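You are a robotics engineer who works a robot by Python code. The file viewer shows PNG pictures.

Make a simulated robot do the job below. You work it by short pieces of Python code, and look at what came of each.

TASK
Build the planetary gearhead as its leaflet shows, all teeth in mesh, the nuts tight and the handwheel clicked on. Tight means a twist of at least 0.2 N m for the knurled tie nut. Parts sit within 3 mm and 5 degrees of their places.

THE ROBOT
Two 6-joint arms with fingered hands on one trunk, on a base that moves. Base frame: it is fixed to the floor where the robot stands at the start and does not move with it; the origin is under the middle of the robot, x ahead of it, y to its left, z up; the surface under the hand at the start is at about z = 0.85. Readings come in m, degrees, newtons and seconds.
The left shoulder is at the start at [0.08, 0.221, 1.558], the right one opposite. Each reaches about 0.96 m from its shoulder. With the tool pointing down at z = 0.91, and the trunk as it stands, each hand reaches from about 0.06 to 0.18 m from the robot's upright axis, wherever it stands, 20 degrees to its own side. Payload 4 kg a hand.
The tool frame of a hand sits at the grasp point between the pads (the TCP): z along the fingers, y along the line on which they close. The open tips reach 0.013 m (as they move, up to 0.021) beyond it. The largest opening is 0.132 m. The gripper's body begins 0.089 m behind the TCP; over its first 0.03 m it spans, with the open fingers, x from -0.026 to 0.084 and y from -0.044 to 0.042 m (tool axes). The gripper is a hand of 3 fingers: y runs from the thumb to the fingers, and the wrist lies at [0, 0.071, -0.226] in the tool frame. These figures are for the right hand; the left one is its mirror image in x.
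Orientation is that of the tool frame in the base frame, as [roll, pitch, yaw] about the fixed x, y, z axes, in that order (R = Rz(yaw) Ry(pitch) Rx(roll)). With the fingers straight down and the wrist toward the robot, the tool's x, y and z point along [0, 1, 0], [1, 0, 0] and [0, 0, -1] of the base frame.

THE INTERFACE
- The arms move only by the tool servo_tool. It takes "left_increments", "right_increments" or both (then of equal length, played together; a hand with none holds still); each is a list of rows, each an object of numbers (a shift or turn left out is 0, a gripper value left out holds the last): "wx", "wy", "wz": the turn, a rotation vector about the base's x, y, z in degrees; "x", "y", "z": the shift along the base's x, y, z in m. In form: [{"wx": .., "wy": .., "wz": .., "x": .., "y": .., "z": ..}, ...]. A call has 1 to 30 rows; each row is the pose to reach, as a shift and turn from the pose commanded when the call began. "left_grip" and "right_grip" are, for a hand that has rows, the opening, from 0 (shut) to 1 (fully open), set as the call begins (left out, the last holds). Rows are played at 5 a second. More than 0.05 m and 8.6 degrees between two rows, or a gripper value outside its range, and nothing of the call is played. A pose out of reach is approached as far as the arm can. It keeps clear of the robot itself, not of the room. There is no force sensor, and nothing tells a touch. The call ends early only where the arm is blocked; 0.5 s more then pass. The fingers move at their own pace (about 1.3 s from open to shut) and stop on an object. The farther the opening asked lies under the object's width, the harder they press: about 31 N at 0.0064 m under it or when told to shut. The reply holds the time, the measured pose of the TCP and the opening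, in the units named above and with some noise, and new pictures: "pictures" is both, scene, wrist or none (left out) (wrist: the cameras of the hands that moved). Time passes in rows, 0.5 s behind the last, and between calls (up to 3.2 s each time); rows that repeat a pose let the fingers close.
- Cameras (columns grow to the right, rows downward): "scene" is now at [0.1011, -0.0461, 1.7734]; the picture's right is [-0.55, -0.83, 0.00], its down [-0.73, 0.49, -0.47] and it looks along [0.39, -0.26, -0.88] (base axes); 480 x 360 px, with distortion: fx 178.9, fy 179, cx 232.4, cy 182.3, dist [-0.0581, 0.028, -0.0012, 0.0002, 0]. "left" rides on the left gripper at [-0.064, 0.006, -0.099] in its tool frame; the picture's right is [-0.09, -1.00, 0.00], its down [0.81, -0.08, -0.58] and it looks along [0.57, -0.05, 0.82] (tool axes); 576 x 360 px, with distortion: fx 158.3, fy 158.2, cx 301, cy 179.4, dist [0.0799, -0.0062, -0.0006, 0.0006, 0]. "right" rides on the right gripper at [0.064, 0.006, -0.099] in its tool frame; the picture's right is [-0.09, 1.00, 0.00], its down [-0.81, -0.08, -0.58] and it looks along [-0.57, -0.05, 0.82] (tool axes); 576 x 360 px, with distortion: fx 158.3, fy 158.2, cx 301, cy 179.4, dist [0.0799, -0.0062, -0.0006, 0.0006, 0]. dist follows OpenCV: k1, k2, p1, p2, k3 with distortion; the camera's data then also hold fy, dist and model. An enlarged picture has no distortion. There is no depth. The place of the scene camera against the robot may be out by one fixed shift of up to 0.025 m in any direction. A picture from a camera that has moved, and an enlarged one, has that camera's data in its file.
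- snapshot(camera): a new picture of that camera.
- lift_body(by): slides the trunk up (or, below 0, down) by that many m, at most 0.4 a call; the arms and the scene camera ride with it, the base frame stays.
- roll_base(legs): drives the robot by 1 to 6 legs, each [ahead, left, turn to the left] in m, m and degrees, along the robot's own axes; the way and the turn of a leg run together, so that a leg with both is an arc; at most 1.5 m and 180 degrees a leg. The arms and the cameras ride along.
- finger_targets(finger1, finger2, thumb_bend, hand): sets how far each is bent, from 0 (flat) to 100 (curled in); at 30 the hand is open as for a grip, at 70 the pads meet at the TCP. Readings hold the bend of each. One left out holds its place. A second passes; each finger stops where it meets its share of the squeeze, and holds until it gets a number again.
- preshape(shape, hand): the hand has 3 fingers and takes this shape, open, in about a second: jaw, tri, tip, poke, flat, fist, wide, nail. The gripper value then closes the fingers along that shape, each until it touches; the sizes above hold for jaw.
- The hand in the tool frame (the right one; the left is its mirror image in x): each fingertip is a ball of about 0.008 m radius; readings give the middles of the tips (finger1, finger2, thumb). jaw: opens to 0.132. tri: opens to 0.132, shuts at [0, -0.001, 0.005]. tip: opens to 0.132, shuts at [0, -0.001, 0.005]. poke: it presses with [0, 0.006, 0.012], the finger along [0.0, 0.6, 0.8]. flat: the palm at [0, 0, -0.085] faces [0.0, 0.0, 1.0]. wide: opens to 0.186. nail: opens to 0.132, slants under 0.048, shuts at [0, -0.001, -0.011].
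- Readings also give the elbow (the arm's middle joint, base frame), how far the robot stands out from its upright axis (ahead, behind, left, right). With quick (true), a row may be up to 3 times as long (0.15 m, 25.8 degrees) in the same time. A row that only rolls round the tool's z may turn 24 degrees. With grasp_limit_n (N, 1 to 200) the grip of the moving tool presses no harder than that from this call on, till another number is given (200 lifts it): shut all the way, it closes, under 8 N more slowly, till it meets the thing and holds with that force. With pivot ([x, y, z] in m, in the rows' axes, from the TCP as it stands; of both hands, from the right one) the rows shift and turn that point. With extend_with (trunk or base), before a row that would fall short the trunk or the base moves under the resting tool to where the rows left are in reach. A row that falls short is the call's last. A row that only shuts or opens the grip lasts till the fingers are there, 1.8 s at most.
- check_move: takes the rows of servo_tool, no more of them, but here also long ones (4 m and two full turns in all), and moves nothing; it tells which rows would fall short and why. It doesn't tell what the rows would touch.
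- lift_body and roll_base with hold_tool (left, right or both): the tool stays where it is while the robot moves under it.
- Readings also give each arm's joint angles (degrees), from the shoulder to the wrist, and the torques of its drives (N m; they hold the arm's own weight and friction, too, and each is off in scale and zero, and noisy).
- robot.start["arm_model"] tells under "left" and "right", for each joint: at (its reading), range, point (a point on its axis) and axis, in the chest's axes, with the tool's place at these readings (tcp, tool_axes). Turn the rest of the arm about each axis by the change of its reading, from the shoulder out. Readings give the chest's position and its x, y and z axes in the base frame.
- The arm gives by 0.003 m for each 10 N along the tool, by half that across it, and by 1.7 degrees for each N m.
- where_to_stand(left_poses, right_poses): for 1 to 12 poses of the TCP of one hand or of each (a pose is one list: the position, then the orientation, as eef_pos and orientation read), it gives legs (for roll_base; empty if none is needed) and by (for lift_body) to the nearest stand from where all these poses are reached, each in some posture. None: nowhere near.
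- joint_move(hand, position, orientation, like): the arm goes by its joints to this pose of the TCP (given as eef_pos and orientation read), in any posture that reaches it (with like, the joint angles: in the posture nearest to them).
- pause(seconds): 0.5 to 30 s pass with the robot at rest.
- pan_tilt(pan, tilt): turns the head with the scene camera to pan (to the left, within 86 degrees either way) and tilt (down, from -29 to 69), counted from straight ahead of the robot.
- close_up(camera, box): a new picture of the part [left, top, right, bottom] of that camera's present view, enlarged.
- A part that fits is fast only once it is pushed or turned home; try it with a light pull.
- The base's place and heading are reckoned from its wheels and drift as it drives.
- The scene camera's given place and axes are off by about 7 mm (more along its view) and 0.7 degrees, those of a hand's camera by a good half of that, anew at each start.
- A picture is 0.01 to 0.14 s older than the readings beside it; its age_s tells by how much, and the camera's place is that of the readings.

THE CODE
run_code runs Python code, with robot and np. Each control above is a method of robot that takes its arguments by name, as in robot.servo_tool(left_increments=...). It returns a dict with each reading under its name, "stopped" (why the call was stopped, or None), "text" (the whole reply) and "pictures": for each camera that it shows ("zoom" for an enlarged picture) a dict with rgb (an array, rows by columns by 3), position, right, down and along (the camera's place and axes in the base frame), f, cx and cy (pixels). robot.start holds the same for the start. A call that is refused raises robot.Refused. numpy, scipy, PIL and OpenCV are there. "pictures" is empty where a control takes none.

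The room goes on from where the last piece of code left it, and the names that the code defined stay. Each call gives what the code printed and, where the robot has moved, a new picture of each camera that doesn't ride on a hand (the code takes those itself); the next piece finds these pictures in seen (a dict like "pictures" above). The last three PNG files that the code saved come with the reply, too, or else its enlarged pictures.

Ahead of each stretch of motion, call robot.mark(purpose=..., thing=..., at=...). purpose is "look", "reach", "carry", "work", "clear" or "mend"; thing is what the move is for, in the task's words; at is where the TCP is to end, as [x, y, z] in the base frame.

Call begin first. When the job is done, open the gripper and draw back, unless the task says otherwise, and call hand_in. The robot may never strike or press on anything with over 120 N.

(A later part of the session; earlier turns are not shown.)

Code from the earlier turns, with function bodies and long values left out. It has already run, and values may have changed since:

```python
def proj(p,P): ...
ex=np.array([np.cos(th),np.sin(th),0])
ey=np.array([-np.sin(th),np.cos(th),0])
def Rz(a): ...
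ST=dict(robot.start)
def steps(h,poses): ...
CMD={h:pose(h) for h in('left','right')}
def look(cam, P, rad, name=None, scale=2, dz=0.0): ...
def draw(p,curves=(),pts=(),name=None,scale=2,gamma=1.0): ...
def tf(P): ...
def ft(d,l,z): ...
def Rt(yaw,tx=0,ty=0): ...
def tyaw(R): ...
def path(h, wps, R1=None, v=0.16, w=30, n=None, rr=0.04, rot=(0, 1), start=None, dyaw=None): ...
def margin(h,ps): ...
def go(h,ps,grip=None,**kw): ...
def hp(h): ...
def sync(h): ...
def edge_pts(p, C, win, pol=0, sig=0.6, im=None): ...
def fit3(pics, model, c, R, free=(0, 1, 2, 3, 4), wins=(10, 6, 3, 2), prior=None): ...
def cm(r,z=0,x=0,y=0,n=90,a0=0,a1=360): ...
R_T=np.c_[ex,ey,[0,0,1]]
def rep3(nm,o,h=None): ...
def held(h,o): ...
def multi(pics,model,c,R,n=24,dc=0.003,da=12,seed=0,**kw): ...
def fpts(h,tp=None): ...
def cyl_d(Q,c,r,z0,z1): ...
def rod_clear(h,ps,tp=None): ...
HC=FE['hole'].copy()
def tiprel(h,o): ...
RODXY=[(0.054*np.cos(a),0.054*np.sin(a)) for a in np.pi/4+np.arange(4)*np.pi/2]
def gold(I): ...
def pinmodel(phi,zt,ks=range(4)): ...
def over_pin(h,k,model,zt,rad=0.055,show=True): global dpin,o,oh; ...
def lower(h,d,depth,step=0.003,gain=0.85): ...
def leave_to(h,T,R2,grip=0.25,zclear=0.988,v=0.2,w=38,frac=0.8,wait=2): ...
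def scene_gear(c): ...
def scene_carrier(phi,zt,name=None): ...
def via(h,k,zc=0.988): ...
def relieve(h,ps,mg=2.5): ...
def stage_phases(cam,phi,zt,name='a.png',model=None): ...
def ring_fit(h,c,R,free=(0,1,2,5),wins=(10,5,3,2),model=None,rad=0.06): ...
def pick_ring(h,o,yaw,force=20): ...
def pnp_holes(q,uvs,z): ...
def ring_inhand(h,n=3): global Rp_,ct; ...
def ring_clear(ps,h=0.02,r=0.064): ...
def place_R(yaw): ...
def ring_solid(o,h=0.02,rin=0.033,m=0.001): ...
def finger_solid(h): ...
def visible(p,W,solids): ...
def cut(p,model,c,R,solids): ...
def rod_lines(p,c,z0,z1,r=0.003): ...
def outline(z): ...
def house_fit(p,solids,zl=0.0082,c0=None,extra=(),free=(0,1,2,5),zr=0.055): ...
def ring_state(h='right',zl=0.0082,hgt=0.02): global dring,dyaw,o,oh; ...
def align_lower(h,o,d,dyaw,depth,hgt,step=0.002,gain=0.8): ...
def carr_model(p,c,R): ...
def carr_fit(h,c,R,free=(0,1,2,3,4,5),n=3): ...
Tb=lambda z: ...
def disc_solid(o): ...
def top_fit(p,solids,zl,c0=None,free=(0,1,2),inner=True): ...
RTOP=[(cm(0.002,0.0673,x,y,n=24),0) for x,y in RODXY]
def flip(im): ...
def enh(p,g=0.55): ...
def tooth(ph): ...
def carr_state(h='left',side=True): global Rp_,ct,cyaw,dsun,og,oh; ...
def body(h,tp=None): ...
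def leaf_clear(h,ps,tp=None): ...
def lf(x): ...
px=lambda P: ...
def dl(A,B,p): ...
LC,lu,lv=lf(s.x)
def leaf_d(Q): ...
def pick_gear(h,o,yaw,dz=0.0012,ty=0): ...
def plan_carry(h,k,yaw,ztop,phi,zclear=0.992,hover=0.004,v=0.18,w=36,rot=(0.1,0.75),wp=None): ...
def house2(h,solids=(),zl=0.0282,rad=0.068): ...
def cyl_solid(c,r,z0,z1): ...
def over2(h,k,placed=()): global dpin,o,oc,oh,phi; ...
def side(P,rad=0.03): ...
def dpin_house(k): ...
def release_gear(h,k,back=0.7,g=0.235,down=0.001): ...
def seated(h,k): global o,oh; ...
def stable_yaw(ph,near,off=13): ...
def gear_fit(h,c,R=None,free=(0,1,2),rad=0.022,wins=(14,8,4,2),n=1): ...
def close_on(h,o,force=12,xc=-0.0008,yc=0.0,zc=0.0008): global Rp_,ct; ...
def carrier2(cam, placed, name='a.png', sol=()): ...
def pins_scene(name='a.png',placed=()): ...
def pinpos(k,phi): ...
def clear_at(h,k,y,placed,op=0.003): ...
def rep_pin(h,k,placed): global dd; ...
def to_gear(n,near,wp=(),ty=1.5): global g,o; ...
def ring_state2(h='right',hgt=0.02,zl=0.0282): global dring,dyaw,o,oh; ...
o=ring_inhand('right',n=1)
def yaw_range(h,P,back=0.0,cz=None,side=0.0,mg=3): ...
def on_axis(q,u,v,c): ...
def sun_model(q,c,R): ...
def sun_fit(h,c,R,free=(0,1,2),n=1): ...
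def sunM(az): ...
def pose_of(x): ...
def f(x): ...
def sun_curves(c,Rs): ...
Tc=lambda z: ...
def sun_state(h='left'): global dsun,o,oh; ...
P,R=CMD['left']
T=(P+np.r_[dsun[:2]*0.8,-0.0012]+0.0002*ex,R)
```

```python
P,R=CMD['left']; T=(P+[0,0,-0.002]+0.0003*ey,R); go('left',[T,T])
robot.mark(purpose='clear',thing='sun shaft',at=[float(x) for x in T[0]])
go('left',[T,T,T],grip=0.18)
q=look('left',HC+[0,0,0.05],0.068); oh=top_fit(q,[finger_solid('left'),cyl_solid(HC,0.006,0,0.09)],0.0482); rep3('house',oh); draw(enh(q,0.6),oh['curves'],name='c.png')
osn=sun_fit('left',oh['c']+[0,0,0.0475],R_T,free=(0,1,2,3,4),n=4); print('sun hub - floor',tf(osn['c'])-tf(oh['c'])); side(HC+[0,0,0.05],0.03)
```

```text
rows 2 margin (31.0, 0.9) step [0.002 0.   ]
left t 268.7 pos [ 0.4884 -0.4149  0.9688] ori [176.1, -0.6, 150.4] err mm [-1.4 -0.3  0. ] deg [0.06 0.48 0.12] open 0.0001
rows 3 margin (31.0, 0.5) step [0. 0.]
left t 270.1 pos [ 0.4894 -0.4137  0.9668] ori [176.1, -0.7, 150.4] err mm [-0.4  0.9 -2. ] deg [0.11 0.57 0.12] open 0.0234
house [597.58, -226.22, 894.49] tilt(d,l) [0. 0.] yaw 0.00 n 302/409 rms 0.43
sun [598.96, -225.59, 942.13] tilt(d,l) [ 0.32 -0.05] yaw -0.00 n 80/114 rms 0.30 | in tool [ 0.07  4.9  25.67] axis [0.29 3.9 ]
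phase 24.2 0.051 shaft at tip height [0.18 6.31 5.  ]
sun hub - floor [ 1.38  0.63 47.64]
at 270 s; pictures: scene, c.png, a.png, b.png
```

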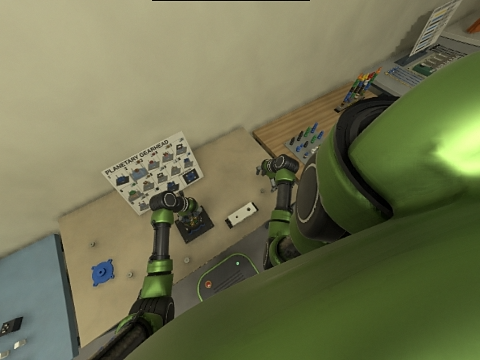

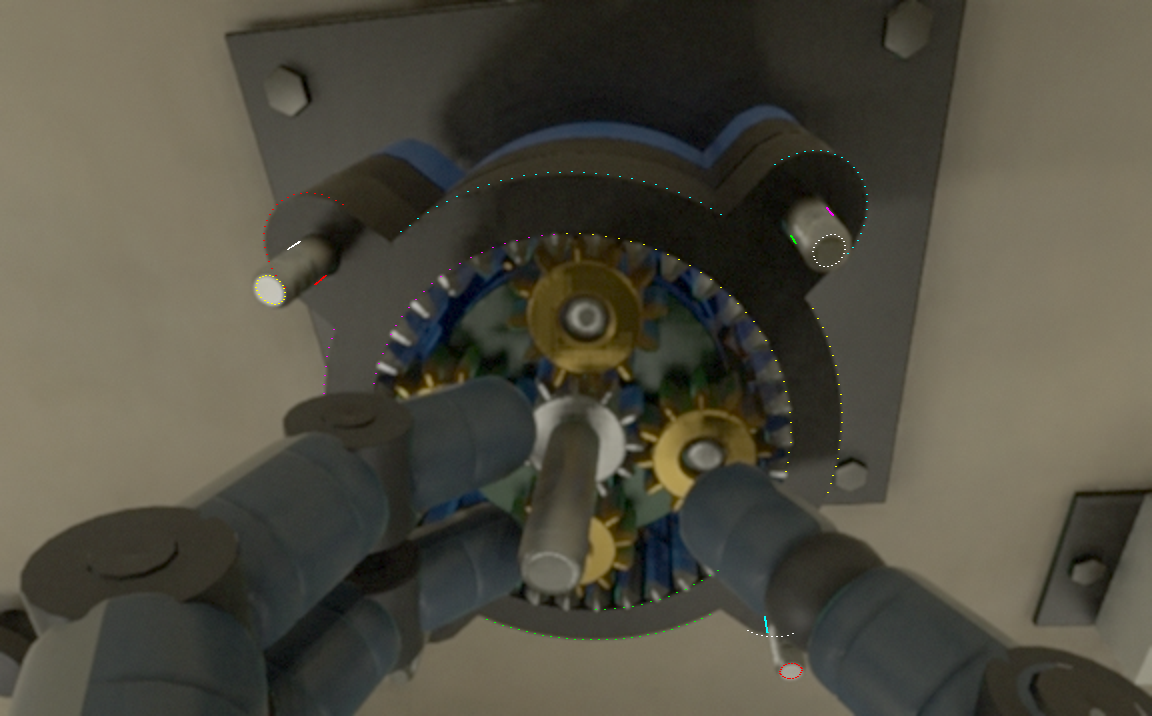

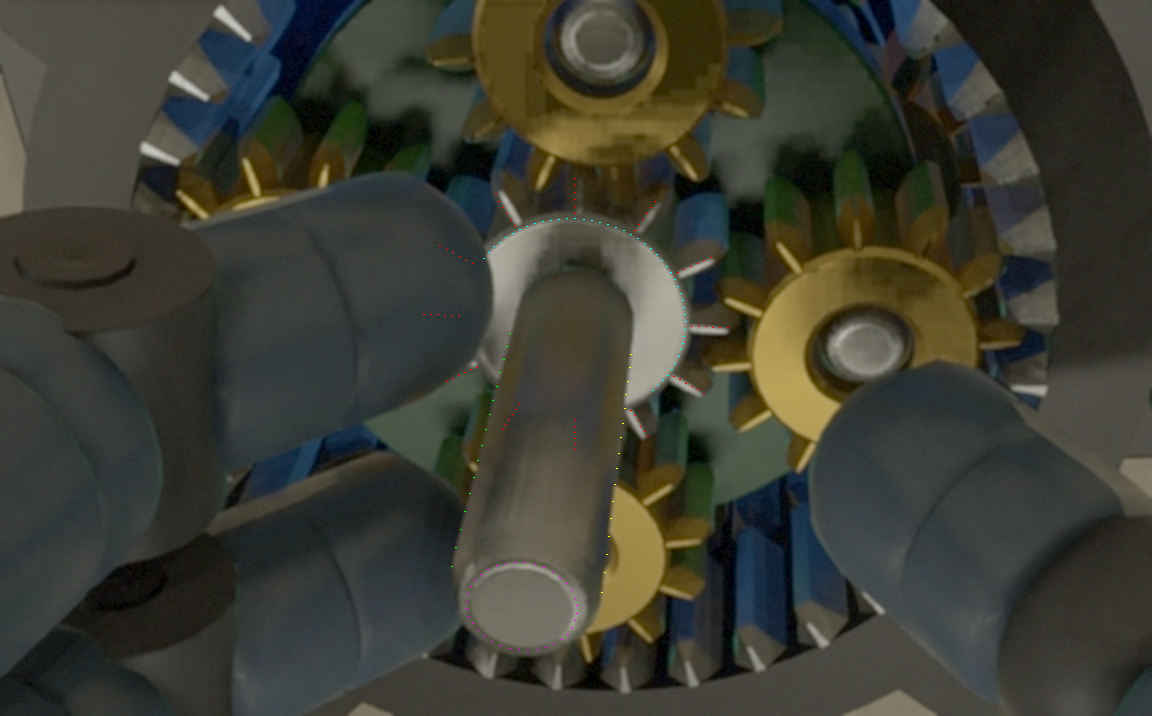

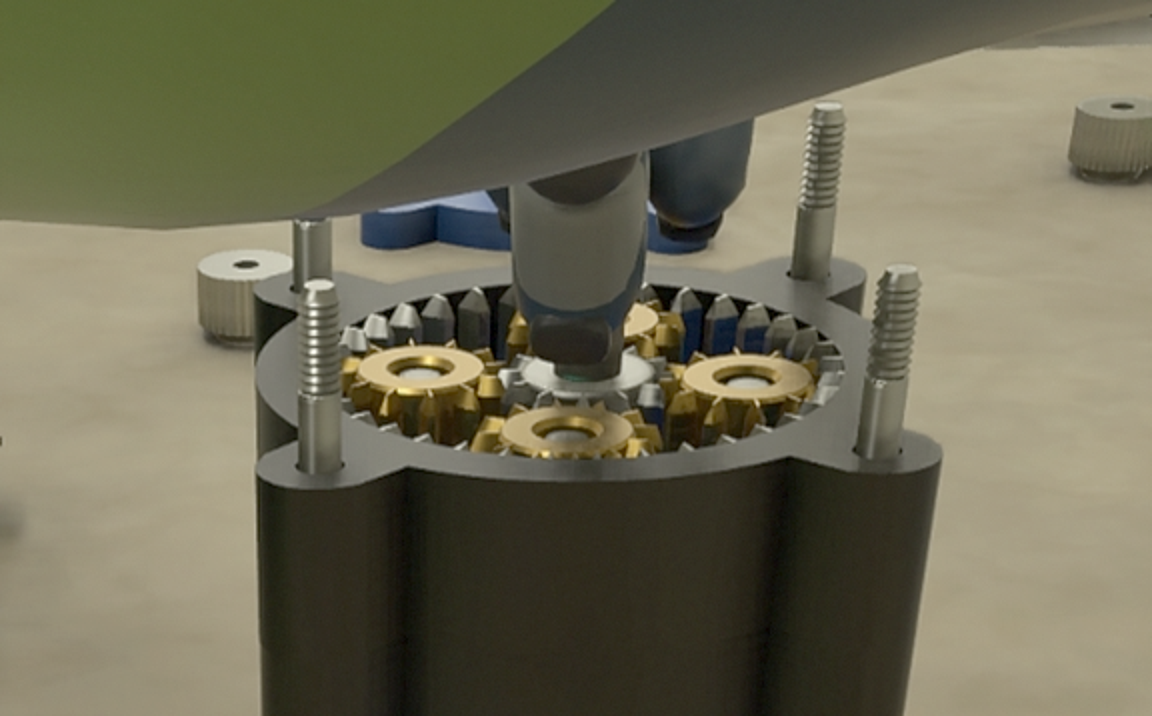

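```python
SUNOFF=osn['c']-oh['c']
CV=ft(630,256.2,859.5); q=look('scene',CV,0.07); qc=q
COV=[(cm(0.0034,0,x,y,n=24),0) for x,y in RODXY]+outline(0)
oc=max((fit3([q],COV,CV,Rz(np.radians(-8.2+da))@R_T,free=(0,1,5),wins=(8,4,3,2)) for da in (-1,0,1)),key=lambda x:x['n']); rep3('cover',oc)
draw(q,oc['curves']+[oc['c']+cm(0.015,0.0135),oc['c']+cm(0.015,0),oc['c']+cm(0.0055,0.0135)],name='a.png')
print(yaw_range('left',CV+[0,0,0.013]),yaw_range('left',CV+[0,0,0.05]),yaw_range('left',HC+[0,0,0.12]),yaw_range('left',HC+[0,0,0.07]))
q=look('scene',LC+0.36*lu+0.15*lv,0.05,'b.png',2)
```

```text
cover [629.41, 256.52, 859.5] tilt(d,l) [0. 0.] yaw -8.17 n 299/312 rms 0.24
[(-48, 345)] [(-48, 135), (159, 135)] [(-114, 90), (135, 90)] [(-117, 105), (123, 102)]
at 270 s; pictures: a.png, b.png
```

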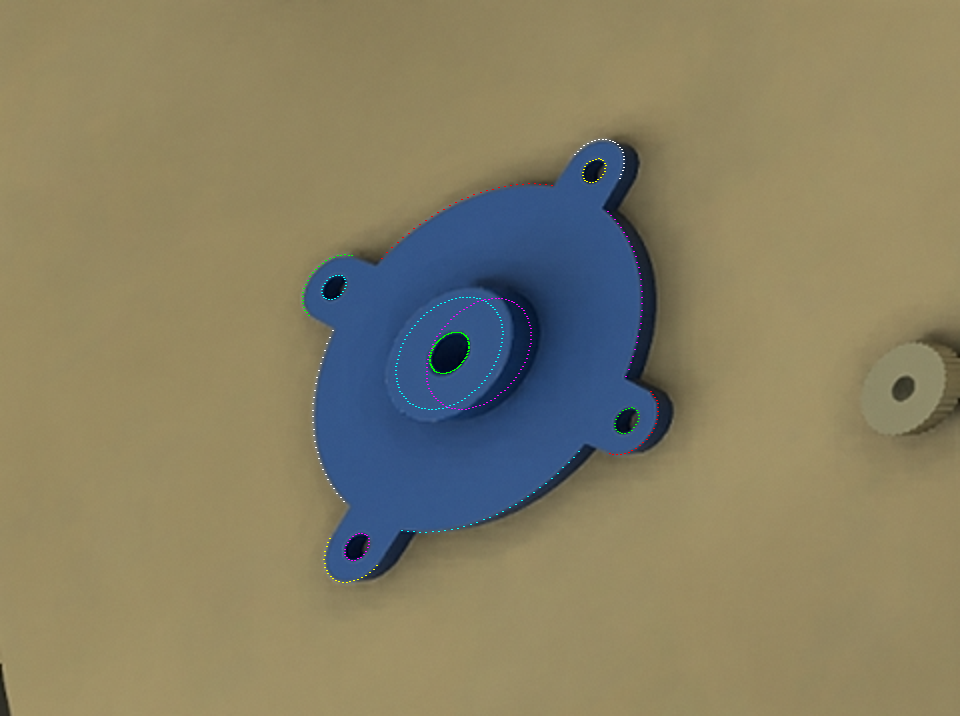

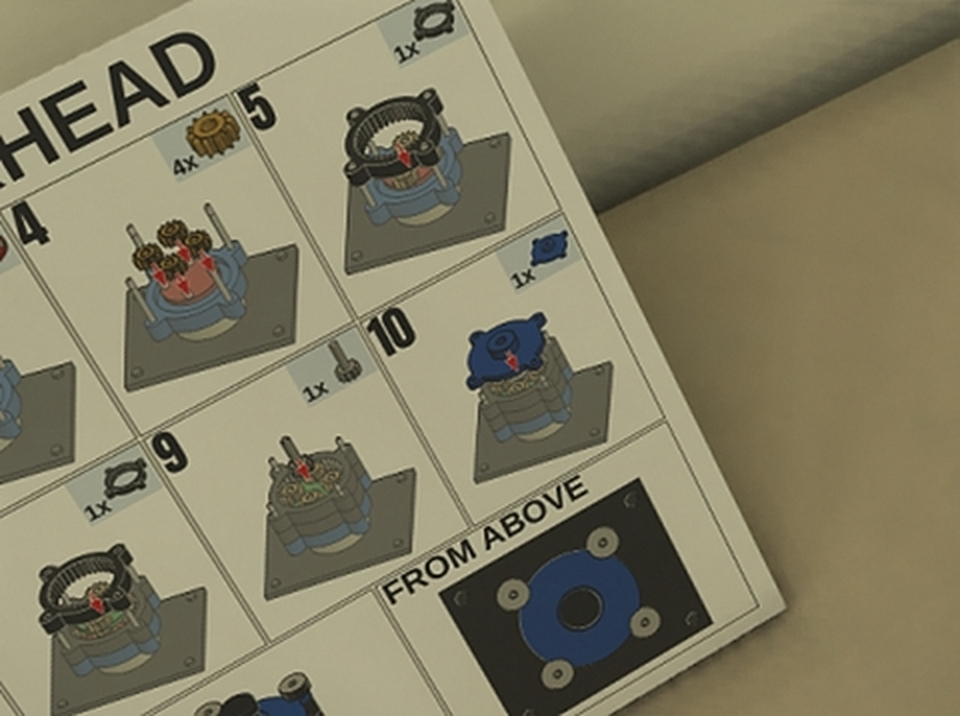

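```python
sync('left'); P,R=CMD['left']; RC=Rt(178,-1.5,1.0); T=oc['c']+[0,0,0.0135+0.03]
ps=path('left',[np.r_[P[:2],1.016],np.r_[P[:2]*0.3+0.7*T[:2],0.99],T],RC,v=0.2,rot=(0.2,0.8),rr=0.012); ps=ps+[ps[-1]]
F,rr=fpts('left'); S0=HC+SUNOFF*[1,1,0]; print(len(ps),'shaft',round(1e3*min((cyl_d(p+F@R_.T,S0,0.005,0.9,0.984)-rr).min() for p,R_ in ps),1),rod_clear('left',ps),margin('left',ps),steps('left',ps),[tf(p).round(0).tolist() for p,_ in ps[:5]])
robot.mark(purpose='reach',thing='blue cover',at=[float(x) for x in oc['c']+[0,0,0.0135]])
go('left',ps,grip=0.36)
q=look('left',oc['c'],0.066); COV=[(cm(0.0034,0,x,y,n=24),0) for x,y in RODXY]+outline(0)
oc=fit3([q],cut(q,COV,oc['c'],oc['R'],[finger_solid('left')]),oc['c'],oc['R'],free=(0,1,2,5),wins=(10,5,3,2)); rep3('cover',oc,'left')
draw(enh(q,0.7),oc['curves']+[oc['c']+cm(0.018,0.0135),oc['c']+cm(0.018,0),oc['c']+cm(0.0055,0.0135)],name='a.png'); qc=q
```

```text
20 shaft 3.7 20.9 (1.9, 7.6) (np.float64(0.03913892112755192), np.float64(1.055160443273262)) [[598.0, -232.0, 972.0], [598.0, -232.0, 984.0], [598.0, -232.0, 1004.0], [599.0, -210.0, 1014.0], [602.0, -173.0, 1012.0]]
rows 20 margin (1.9, 7.6) step [0.039 1.055]
left t 274.9 pos [0.6777 0.0379 0.9031] ori [178.4, -0.9, 158.8] err mm [-0.9  0.3  0.1] deg [ 0.06 -0.13 -0.2 ] open 0.047
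cover [628.44, 255.89, 857.85] tilt(d,l) [0. 0.] yaw -8.05 n 230/237 rms 0.31 | in tool [ 0.18 -1.78 46.17] axis [0.92 1.54]
at 275 s; pictures: scene, a.png
```

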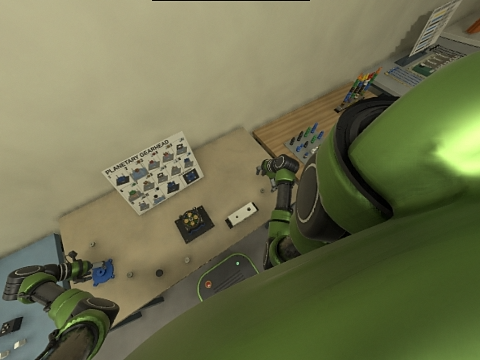

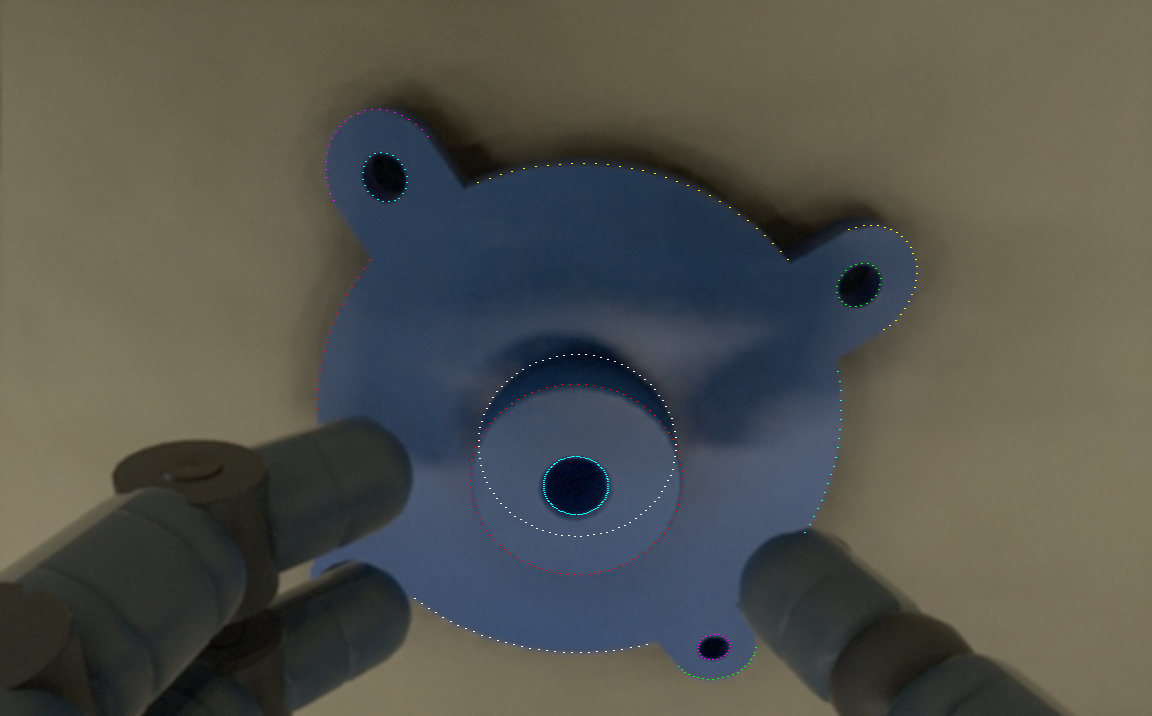

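```python
best=None
for hz in np.arange(0.012,0.0161,0.0005):
    for rb in (0.0053,0.0056,0.0059):
        e,nn,ok=edge_pts(qc,oc['c']+cm(rb,hz,n=40),4,0); r_=((proj(qc,oc['c']+cm(rb,hz,n=40))-e)*nn).sum(1)[ok]
        if best is None or np.abs(r_).mean()<best[0]: best=(np.abs(r_).mean(),hz,rb)
print(best); HH,RB=best[1:]
COV=[(cm(0.0034,0,x,y,n=24),0) for x,y in RODXY]+outline(0)+[(cm(RB,HH,n=40),0)]
def hub_solid(c,R):
    def f(Q): L=(Q-c)@R; return (np.hypot(L[...,0],L[...,1])<0.019)&(L[...,2]>0.0005)&(L[...,2]<HH-0.001)
    return f
def cover_fit(h,c,R,free=(0,1,2,5),n=1,model=None,extra=()):
    q=look(h,c,0.068); M=cut(q,model or COV,c,R,[finger_solid(h),hub_solid(c,R)]+list(extra))
    o=multi([q],M,c,R,n=n,dc=0.0015,da=2 if 3 in free else 0,free=free,wins=(14,7,3,2)); o['p']=q; rep3('cover',o,h); return o
sync('left'); T=oc['c']-RC@np.array([-0.001,0.0,0.0147])
ps=path('left',[T+[0,0,0.014],T],RC,v=0.045); go('left',ps+[ps[-1]])
oc=cover_fit('left',oc['c'],oc['R']); tiprel('left',oc); draw(enh(oc['p'],0.7),oc['curves'],name='a.png')
```

```text
(np.float64(0.996041879493136), np.float64(0.013500000000000002), 0.0056)
rows 6 margin (10.6, 2.6) step [0.008 0.051]
left t 276.5 pos [0.6766 0.0367 0.8724] ori [178.6, -0.8, 158.7] err mm [-0.1 -0.6 -0.2] deg [-0.17 -0.15 -0.3 ] open 0.0472
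cover [627.7, 255.06, 858.13] tilt(d,l) [0. 0.] yaw -8.10 n 233/271 rms 0.35 | in tool [ 0.03 -0.33 15.53] axis [0.78 1.32]
tip r 34.6 z 11.1; tip r 33.8 z 11.8; tip r 31.8 z 10.9;
at 277 s; pictures: scene, a.png
```

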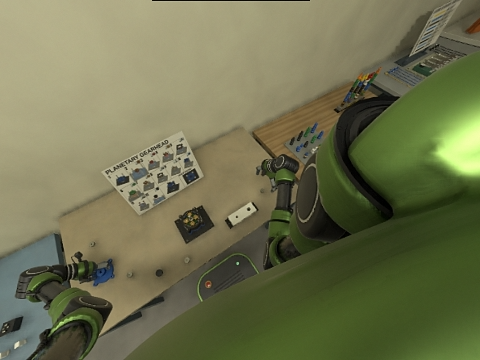

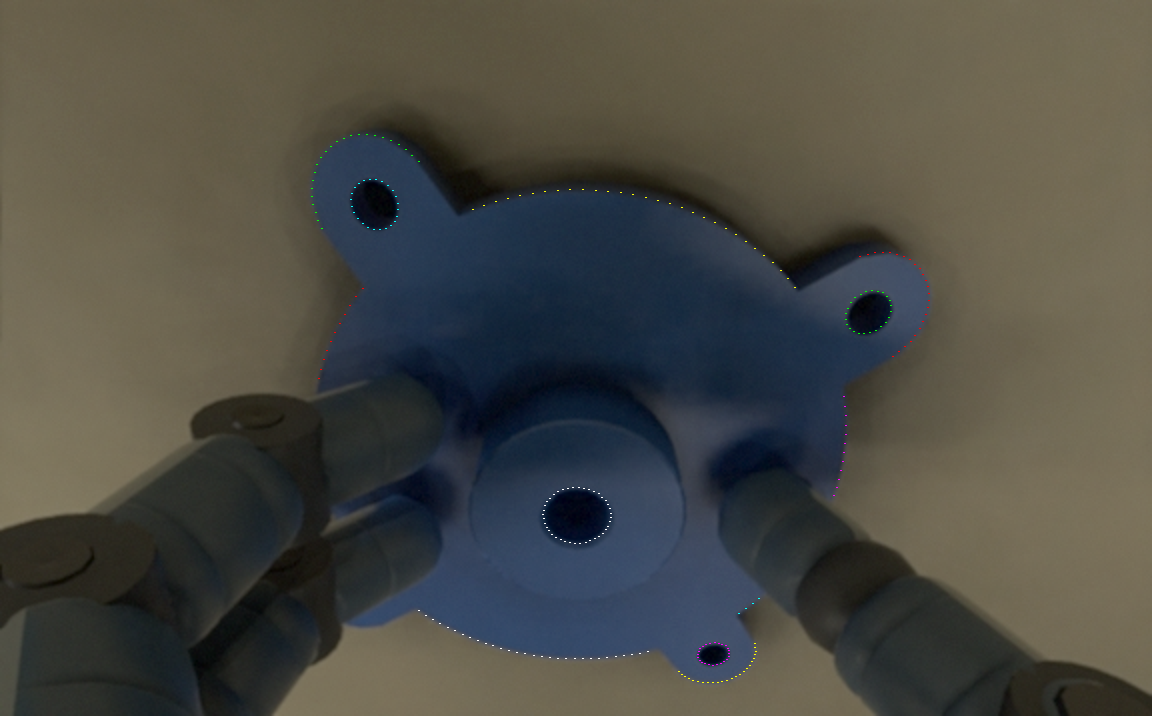

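```python
P,R=CMD['left']; T=(P+R@np.array([0.0007,0,0.002]),R)
go('left',[T]*4,grip=0.0,grasp_limit_n=15)
oc=cover_fit('left',oc['c'],oc['R'],free=(0,1,2,3,4,5),n=4); tiprel('left',oc); draw(enh(oc['p'],0.7),oc['curves'],name='a.png'); ct,Rp_=held('left',oc)
```

```text
rows 4 margin (16.7, 1.1) step [0.002 0.   ]
left t 278.0 pos [0.6783 0.0384 0.8727] ori [178.8, -0.8, 158.9] err mm [2.3 0.8 2.1] deg [-0.35 -0.08 -0.1 ] open 0.0325
cover [629.02, 255.6, 858.89] tilt(d,l) [-0.27 -0.04] yaw -8.09 n 238/267 rms 0.25 | in tool [ 0.19 -1.65 14.16] axis [1.03 1.07]
tip r 24.8 z 9.0; tip r 25.5 z 9.3; tip r 23.2 z 10.3;
at 278 s; pictures: scene, a.png
```

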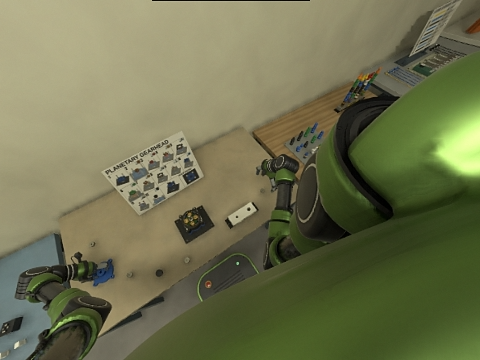

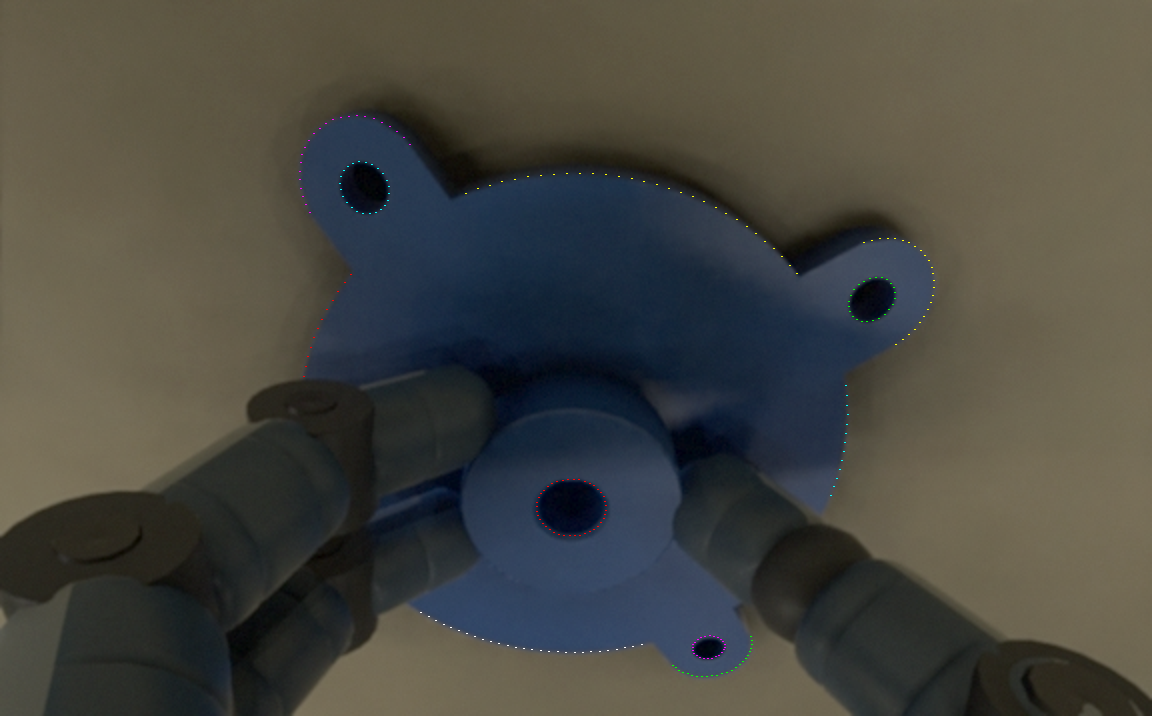

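```python
robot.mark(purpose='carry',thing='blue cover',at=[float(x) for x in HC+[0,0,0.069]])
P,R=CMD['left']; go('left',[(P+[0,0,z],R) for z in (0.004,0.012,0.022,0.03)])
def cover_inhand(h='left',n=3,model=None,extra=()):
    global ct,Rp_
    P,R=hp(h); o=cover_fit(h,P+R@ct,R@Rp_,free=(0,1,2,3,4,5),n=n,model=model,extra=extra); tiprel(h,o); ct,Rp_=held(h,o); return o
oc=cover_inhand(); draw(enh(oc['p'],0.7),oc['curves'],name='a.png')
q=look('right',oc['c'],0.07); flip(draw(enh(q,0.7))).save('b.png')
CT=0.007
sync('left'); P,R=CMD['left']; R2=place_R(0); Tc=lambda z:np.r_[(HC+0.6*SUNOFF)[:2],z]-R2@ct
zh=0.984+CT+0.005
ps=path('left',[np.r_[P[:2]*0.7+0.3*HC[:2],0.985],np.r_[P[:2]*0.3+0.7*HC[:2],1.022],Tc(zh+0.008),Tc(zh)],R2,v=0.18,rot=(0,0.5),rr=0.04); ps=ps+[ps[-1]]
Mc=np.concatenate([cm(r_,-CT,n=48) for r_ in (0.064,0.05,0.035,0.02,0.01)])
print(len(ps),tyaw(R2),margin('left',ps),steps('left',ps),'shaft',round(1e3*min(cyl_d(p_+(ct+Mc@Rp_.T)@R_.T,S0,0.012,0.85,0.984).min() for p_,R_ in ps),1))
```

```text
rows 4 margin (10.3, 3.0) step [0.01 0.  ]
left t 279.3 pos [0.6746 0.0389 0.8994] ori [178.6, -0.9, 158.8] err mm [-1.4  1.3 -1.2] deg [-0.13 -0.06 -0.2 ] open 0.031
cover [624.89, 254.81, 885.02] tilt(d,l) [0.43 0.55] yaw -9.24 n 221/268 rms 0.28 | in tool [ 0.32 -1.6  14.57] axis [0.54 1.95]
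tip r 24.7 z 9.9; tip r 25.3 z 9.9; tip r 21.9 z 10.9; 
20 -172.96555979353855 (5.4, 7.4) (np.float64(0.035710751195758436), np.float64(1.2998551189100742)) shaft 5.0
at 279 s; pictures: scene, a.png, b.png
```

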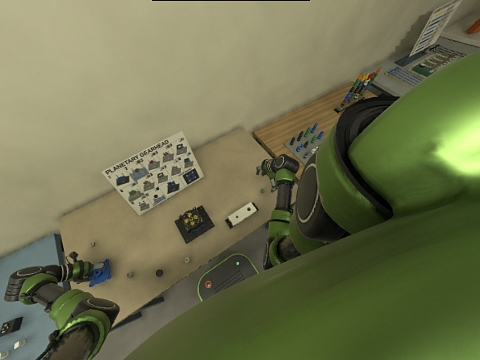

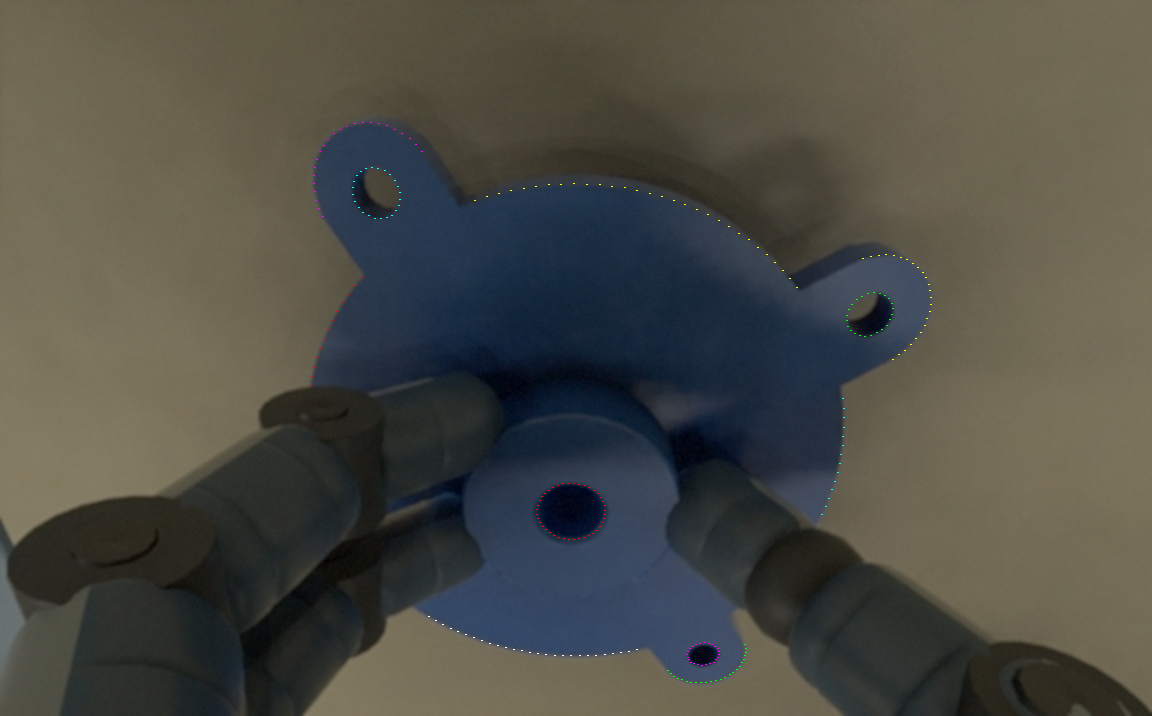

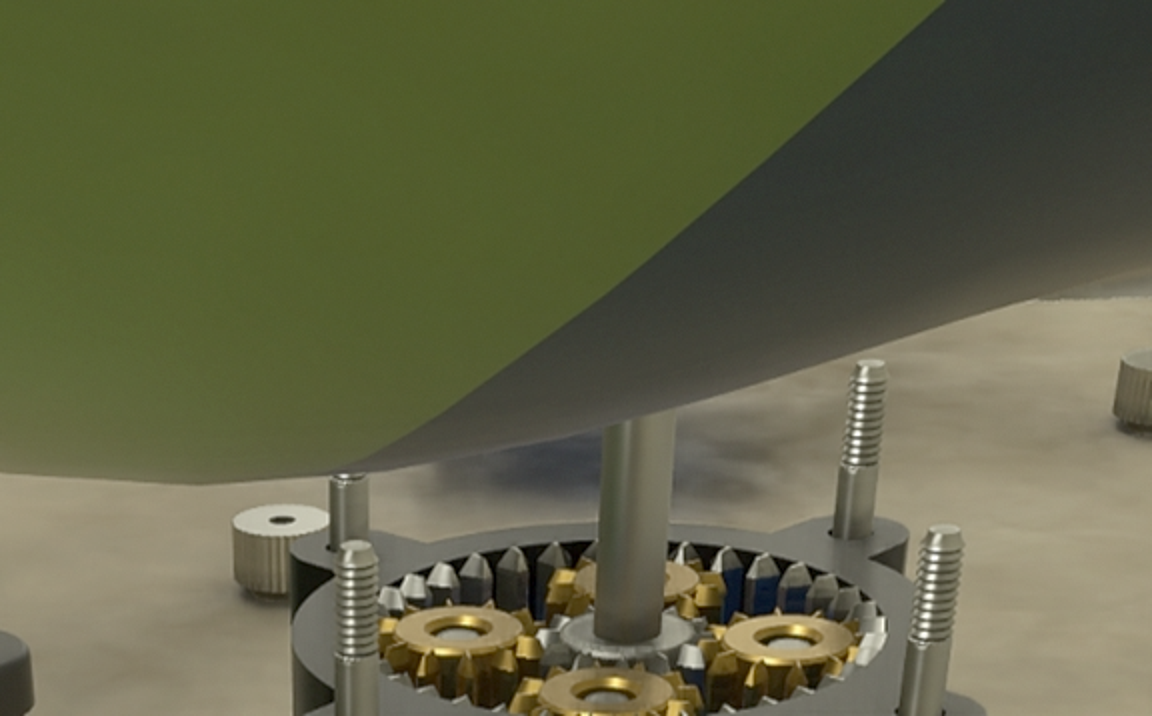

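```python
go('left',ps)
def cover_solid(o,m=0.001):
    def f(Q):
        L=(Q-o['c'])@o['R']; r=np.hypot(L[...,0],L[...,1]); a,b=np.abs(L[...,0]),np.abs(L[...,1]); ear=(np.hypot(a-0.0382,b-0.0382)<0.009+m)|((np.abs(a-b)<(0.009+m)*1.414)&(r<0.054))
        return (L[...,2]<m)&(L[...,2]>-CT-m)&((r<0.0472+m)|ear)
    return f
def side_arcs(z): return [(cm(0.04714,z,n=30,a0=-33,a1=33),0),(cm(0.009,z,*RODXY[0],n=20,a0=-40,a1=40),0),(cm(0.009,z,*RODXY[3],n=20,a0=-40,a1=40),0)]
def cover_state(h='left',model=None,extra=()):
    global o,oh,dcov,dyaw
    o=cover_inhand(h,n=1,model=model,extra=extra); q=look(h,HC+[0,0,0.03]+0.01*ex,0.075); c=HC+[0,0,-0.002]-0.001*ey; sol=[cover_solid(o),finger_solid(h)]
    M=cut(q,outline(0.0482)+side_arcs(0.0082)+rod_lines(q,c,0.050,0.056)+RTOP,c,R_T,sol)
    oh=max((fit3([q],M,c+dx*ex+dy*ey,R_T,free=(0,1,2,5),wins=(8,5,3,2)) for dx in (-.001,.001) for dy in (-.001,.001)),key=lambda x:x['n']); rep3('house',oh)
    bot=o['c']-CT*o['R'][:,2]; dcov=oh['c']+[0,0,0.0668]-bot; dyaw=np.degrees(np.arctan2(oh['R'][:,0]@ey,oh['R'][:,0]@ex)-np.arctan2(o['R'][:,0]@ey,o['R'][:,0]@ex))
    print('cover bottom - rod tops',-tf(dcov),'yaw to turn %.2f'%dyaw,'hand-house',tf(hp(h)[0])-tf(oh['c']),'cmd',tf(CMD[h][0]),ST[h+'_joint torques'])
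    draw(enh(q,0.6),oh['curves']+o['curves'],name='a.png')
cover_state(); q=look('scene',HC+[0,0,0.07],0.06,'c.png',2); side(HC+[0,0,0.06],0.03)
```

```text
rows 20 margin (5.4, 7.4) step [0.036 1.3  ]
left t 284.2 pos [ 0.4947 -0.4076  1.0103] ori [178.0, -0.5, 168.4] err mm [ 0.8 -1.4 -0.3] deg [ 0.04 -0.05  0.37] open 0.0298
cover [600.54, -226.31, 995.54] tilt(d,l) [ 0.17 -1.1 ] yaw -1.27 n 219/267 rms 0.31 | in tool [ 0.33 -2.05 14.96] axis [0.52 0.8 ]
tip r 24.2 z 9.6; tip r 25.2 z 10.2; tip r 21.2 z 11.8; 
house [598.51, -226.5, 895.38] tilt(d,l) [0. 0.] yaw 0.26 n 134/160 rms 0.35
cover bottom - rod tops [ 2.01  0.32 26.36] yaw to turn 1.53 hand-house [  2.3    1.78 115.18] cmd [ 599.22 -223.23 1010.61] [0.3, 9.45, 0.63, 7.07, 0.56, 0.3, 0.08]
at 284 s; pictures: scene, a.png, c.png, b.png
```

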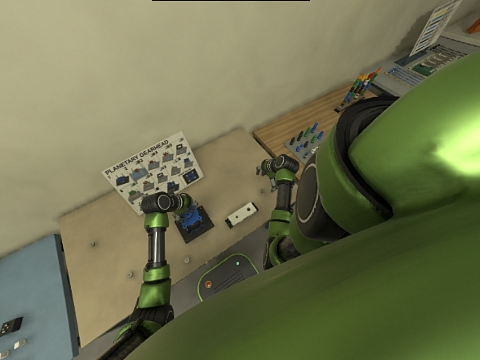

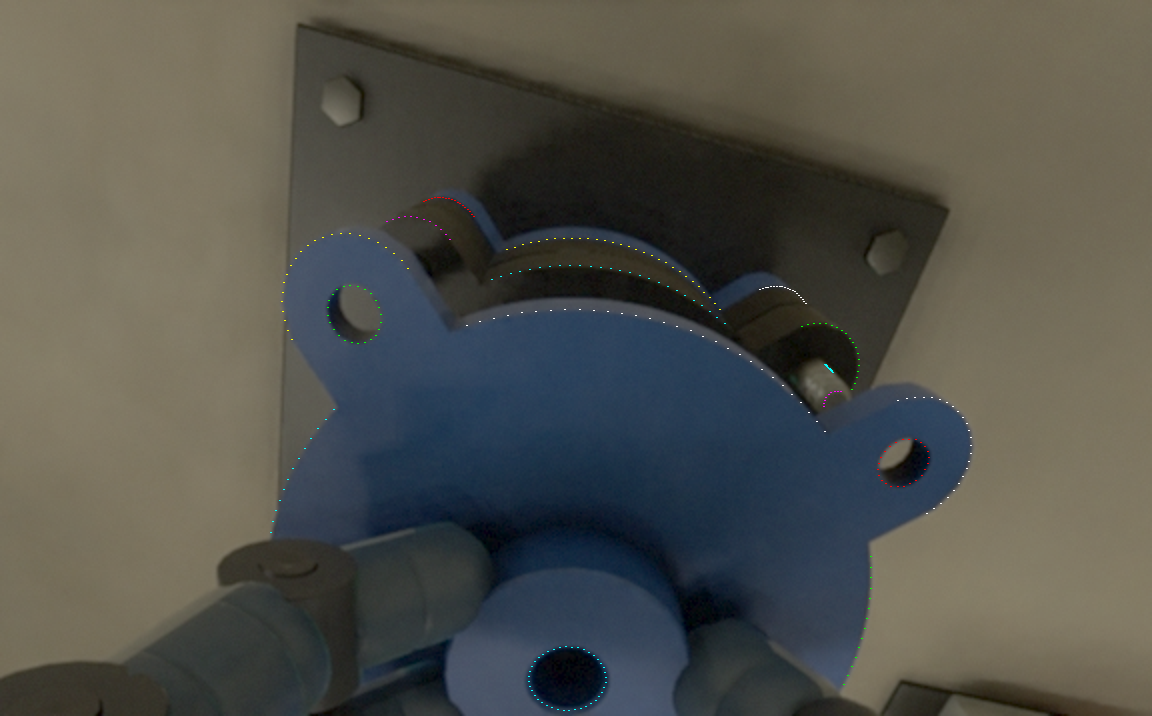

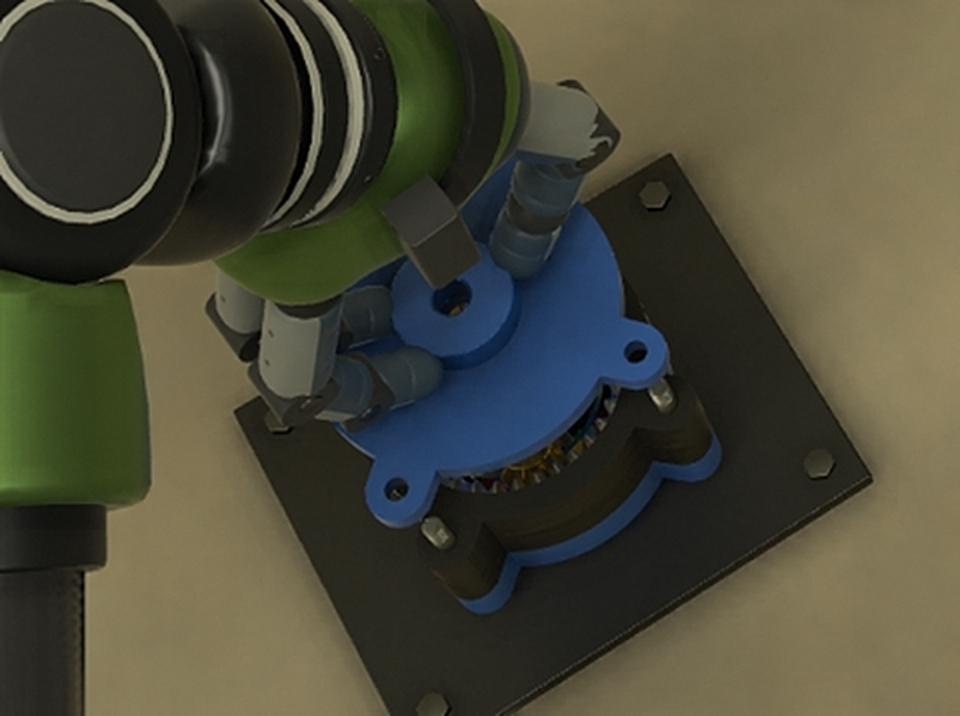

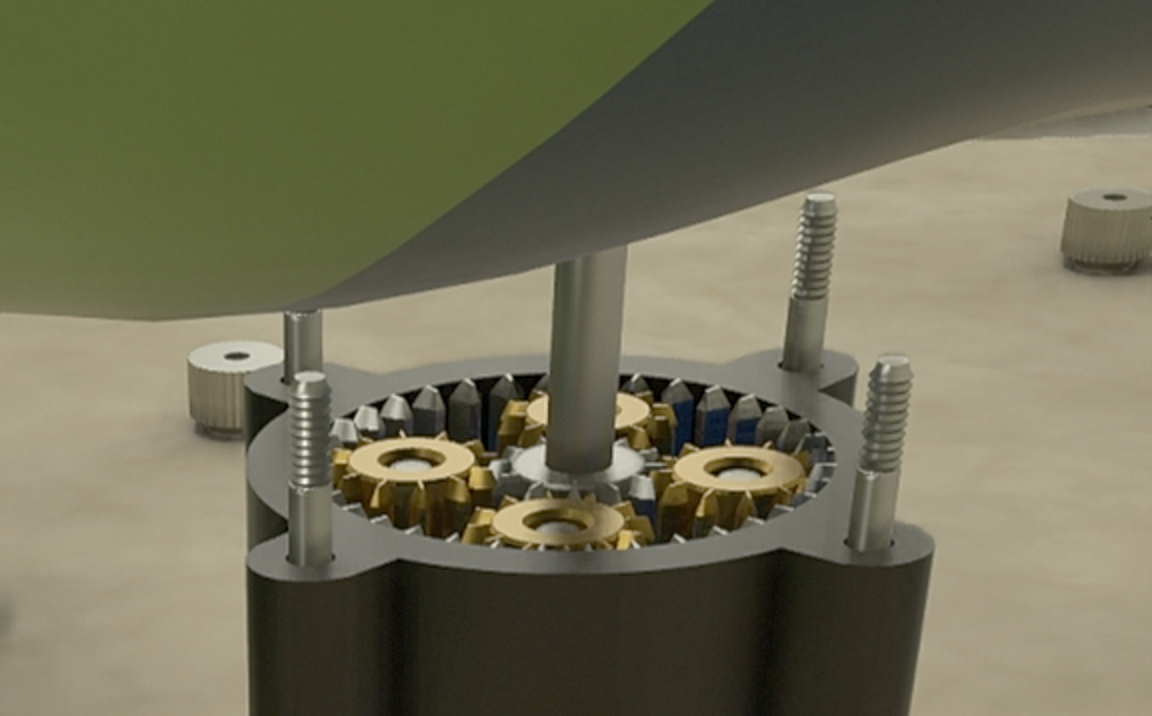

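```python
d=dcov+0.0009*ex+0.0003*ey
align_lower('left',o,d,dyaw-0.15,0.013,CT,step=0.003,gain=0.8); cover_state()
```

```text
rows 6 margin (35.9, 1.2) step [0.003 1.776]
left t 285.7 pos [ 0.4933 -0.4063  0.9977] ori [179.0, -0.4, 169.9] err mm [ 0.2 -0.9  0.1] deg [ 0.14 -0.14  0.49] open 0.0297
cover [599.54, -225.25, 983.78] tilt(d,l) [-0.14 -0.09] yaw 0.23 n 223/267 rms 0.32 | in tool [ 0.29 -2.02 14.98] axis [0.61 0.83]
tip r 24.1 z 9.6; tip r 25.2 z 10.2; tip r 21.3 z 11.8; 
house [598.54, -226.27, 895.39] tilt(d,l) [0. 0.] yaw 0.10 n 106/139 rms 0.33
cover bottom - rod tops [ 1.01  1.04 14.59] yaw to turn -0.13 hand-house [  1.12   2.85 103.39] cmd [ 598.23 -222.82  997.58] [-0.06, 9.26, 0.57, 6.53, 0.54, 0.47, 0.09]
at 286 s; pictures: scene, a.png
```

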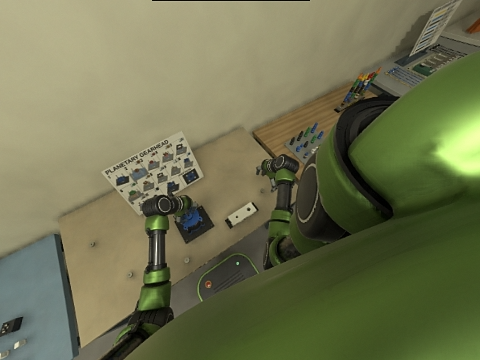

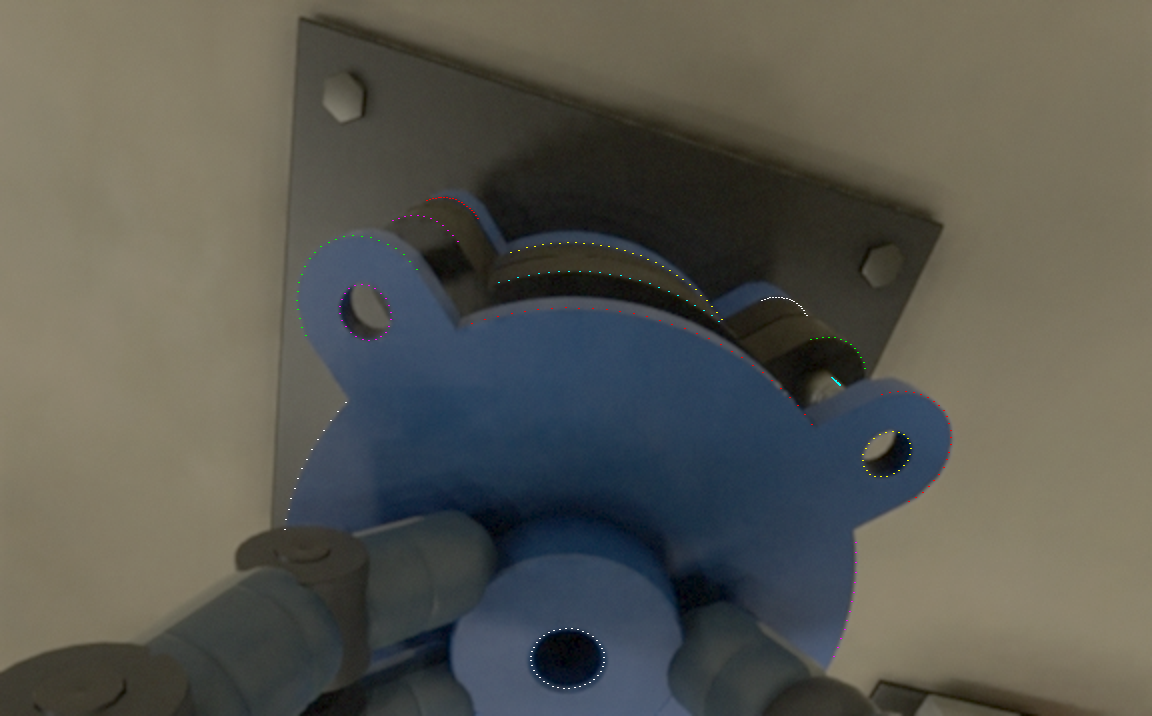

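```python
align_lower('left',o,dcov,dyaw*0.5,0.0125,CT,step=0.003,gain=0.7); cover_state(); side(HC+[0,0,0.06],0.03); q=look('scene',HC+[0,0,0.07],0.06,'c.png',2)
```

```text
rows 6 margin (37.7, 0.8) step [0.003 0.179]
left t 287.3 pos [ 0.4927 -0.4076  0.985 ] ori [179.1, -0.4, 169.9] err mm [ 0.5 -1.7 -0.1] deg [ 0.09 -0.28  0.56] open 0.0297
cover [598.61, -225.99, 970.63] tilt(d,l) [-0.74 -0.08] yaw 0.21 n 218/267 rms 0.31 | in tool [ 0.18 -2.01 15.05] axis [1.1  0.95]
tip r 24.1 z 9.6; tip r 25.2 z 10.5; tip r 21.3 z 11.8; 
house [599.2, -226.28, 895.19] tilt(d,l) [0. 0.] yaw 0.10 n 92/113 rms 0.34
cover bottom - rod tops [-0.5   0.3   1.64] yaw to turn -0.11 hand-house [-0.59  2.09 90.52] cmd [ 597.57 -223.51  985.08] [-0.49, 9.8, 0.61, 6.46, 0.59, 0.4, 0.11]
at 287 s; pictures: scene, a.png, b.png, c.png
```

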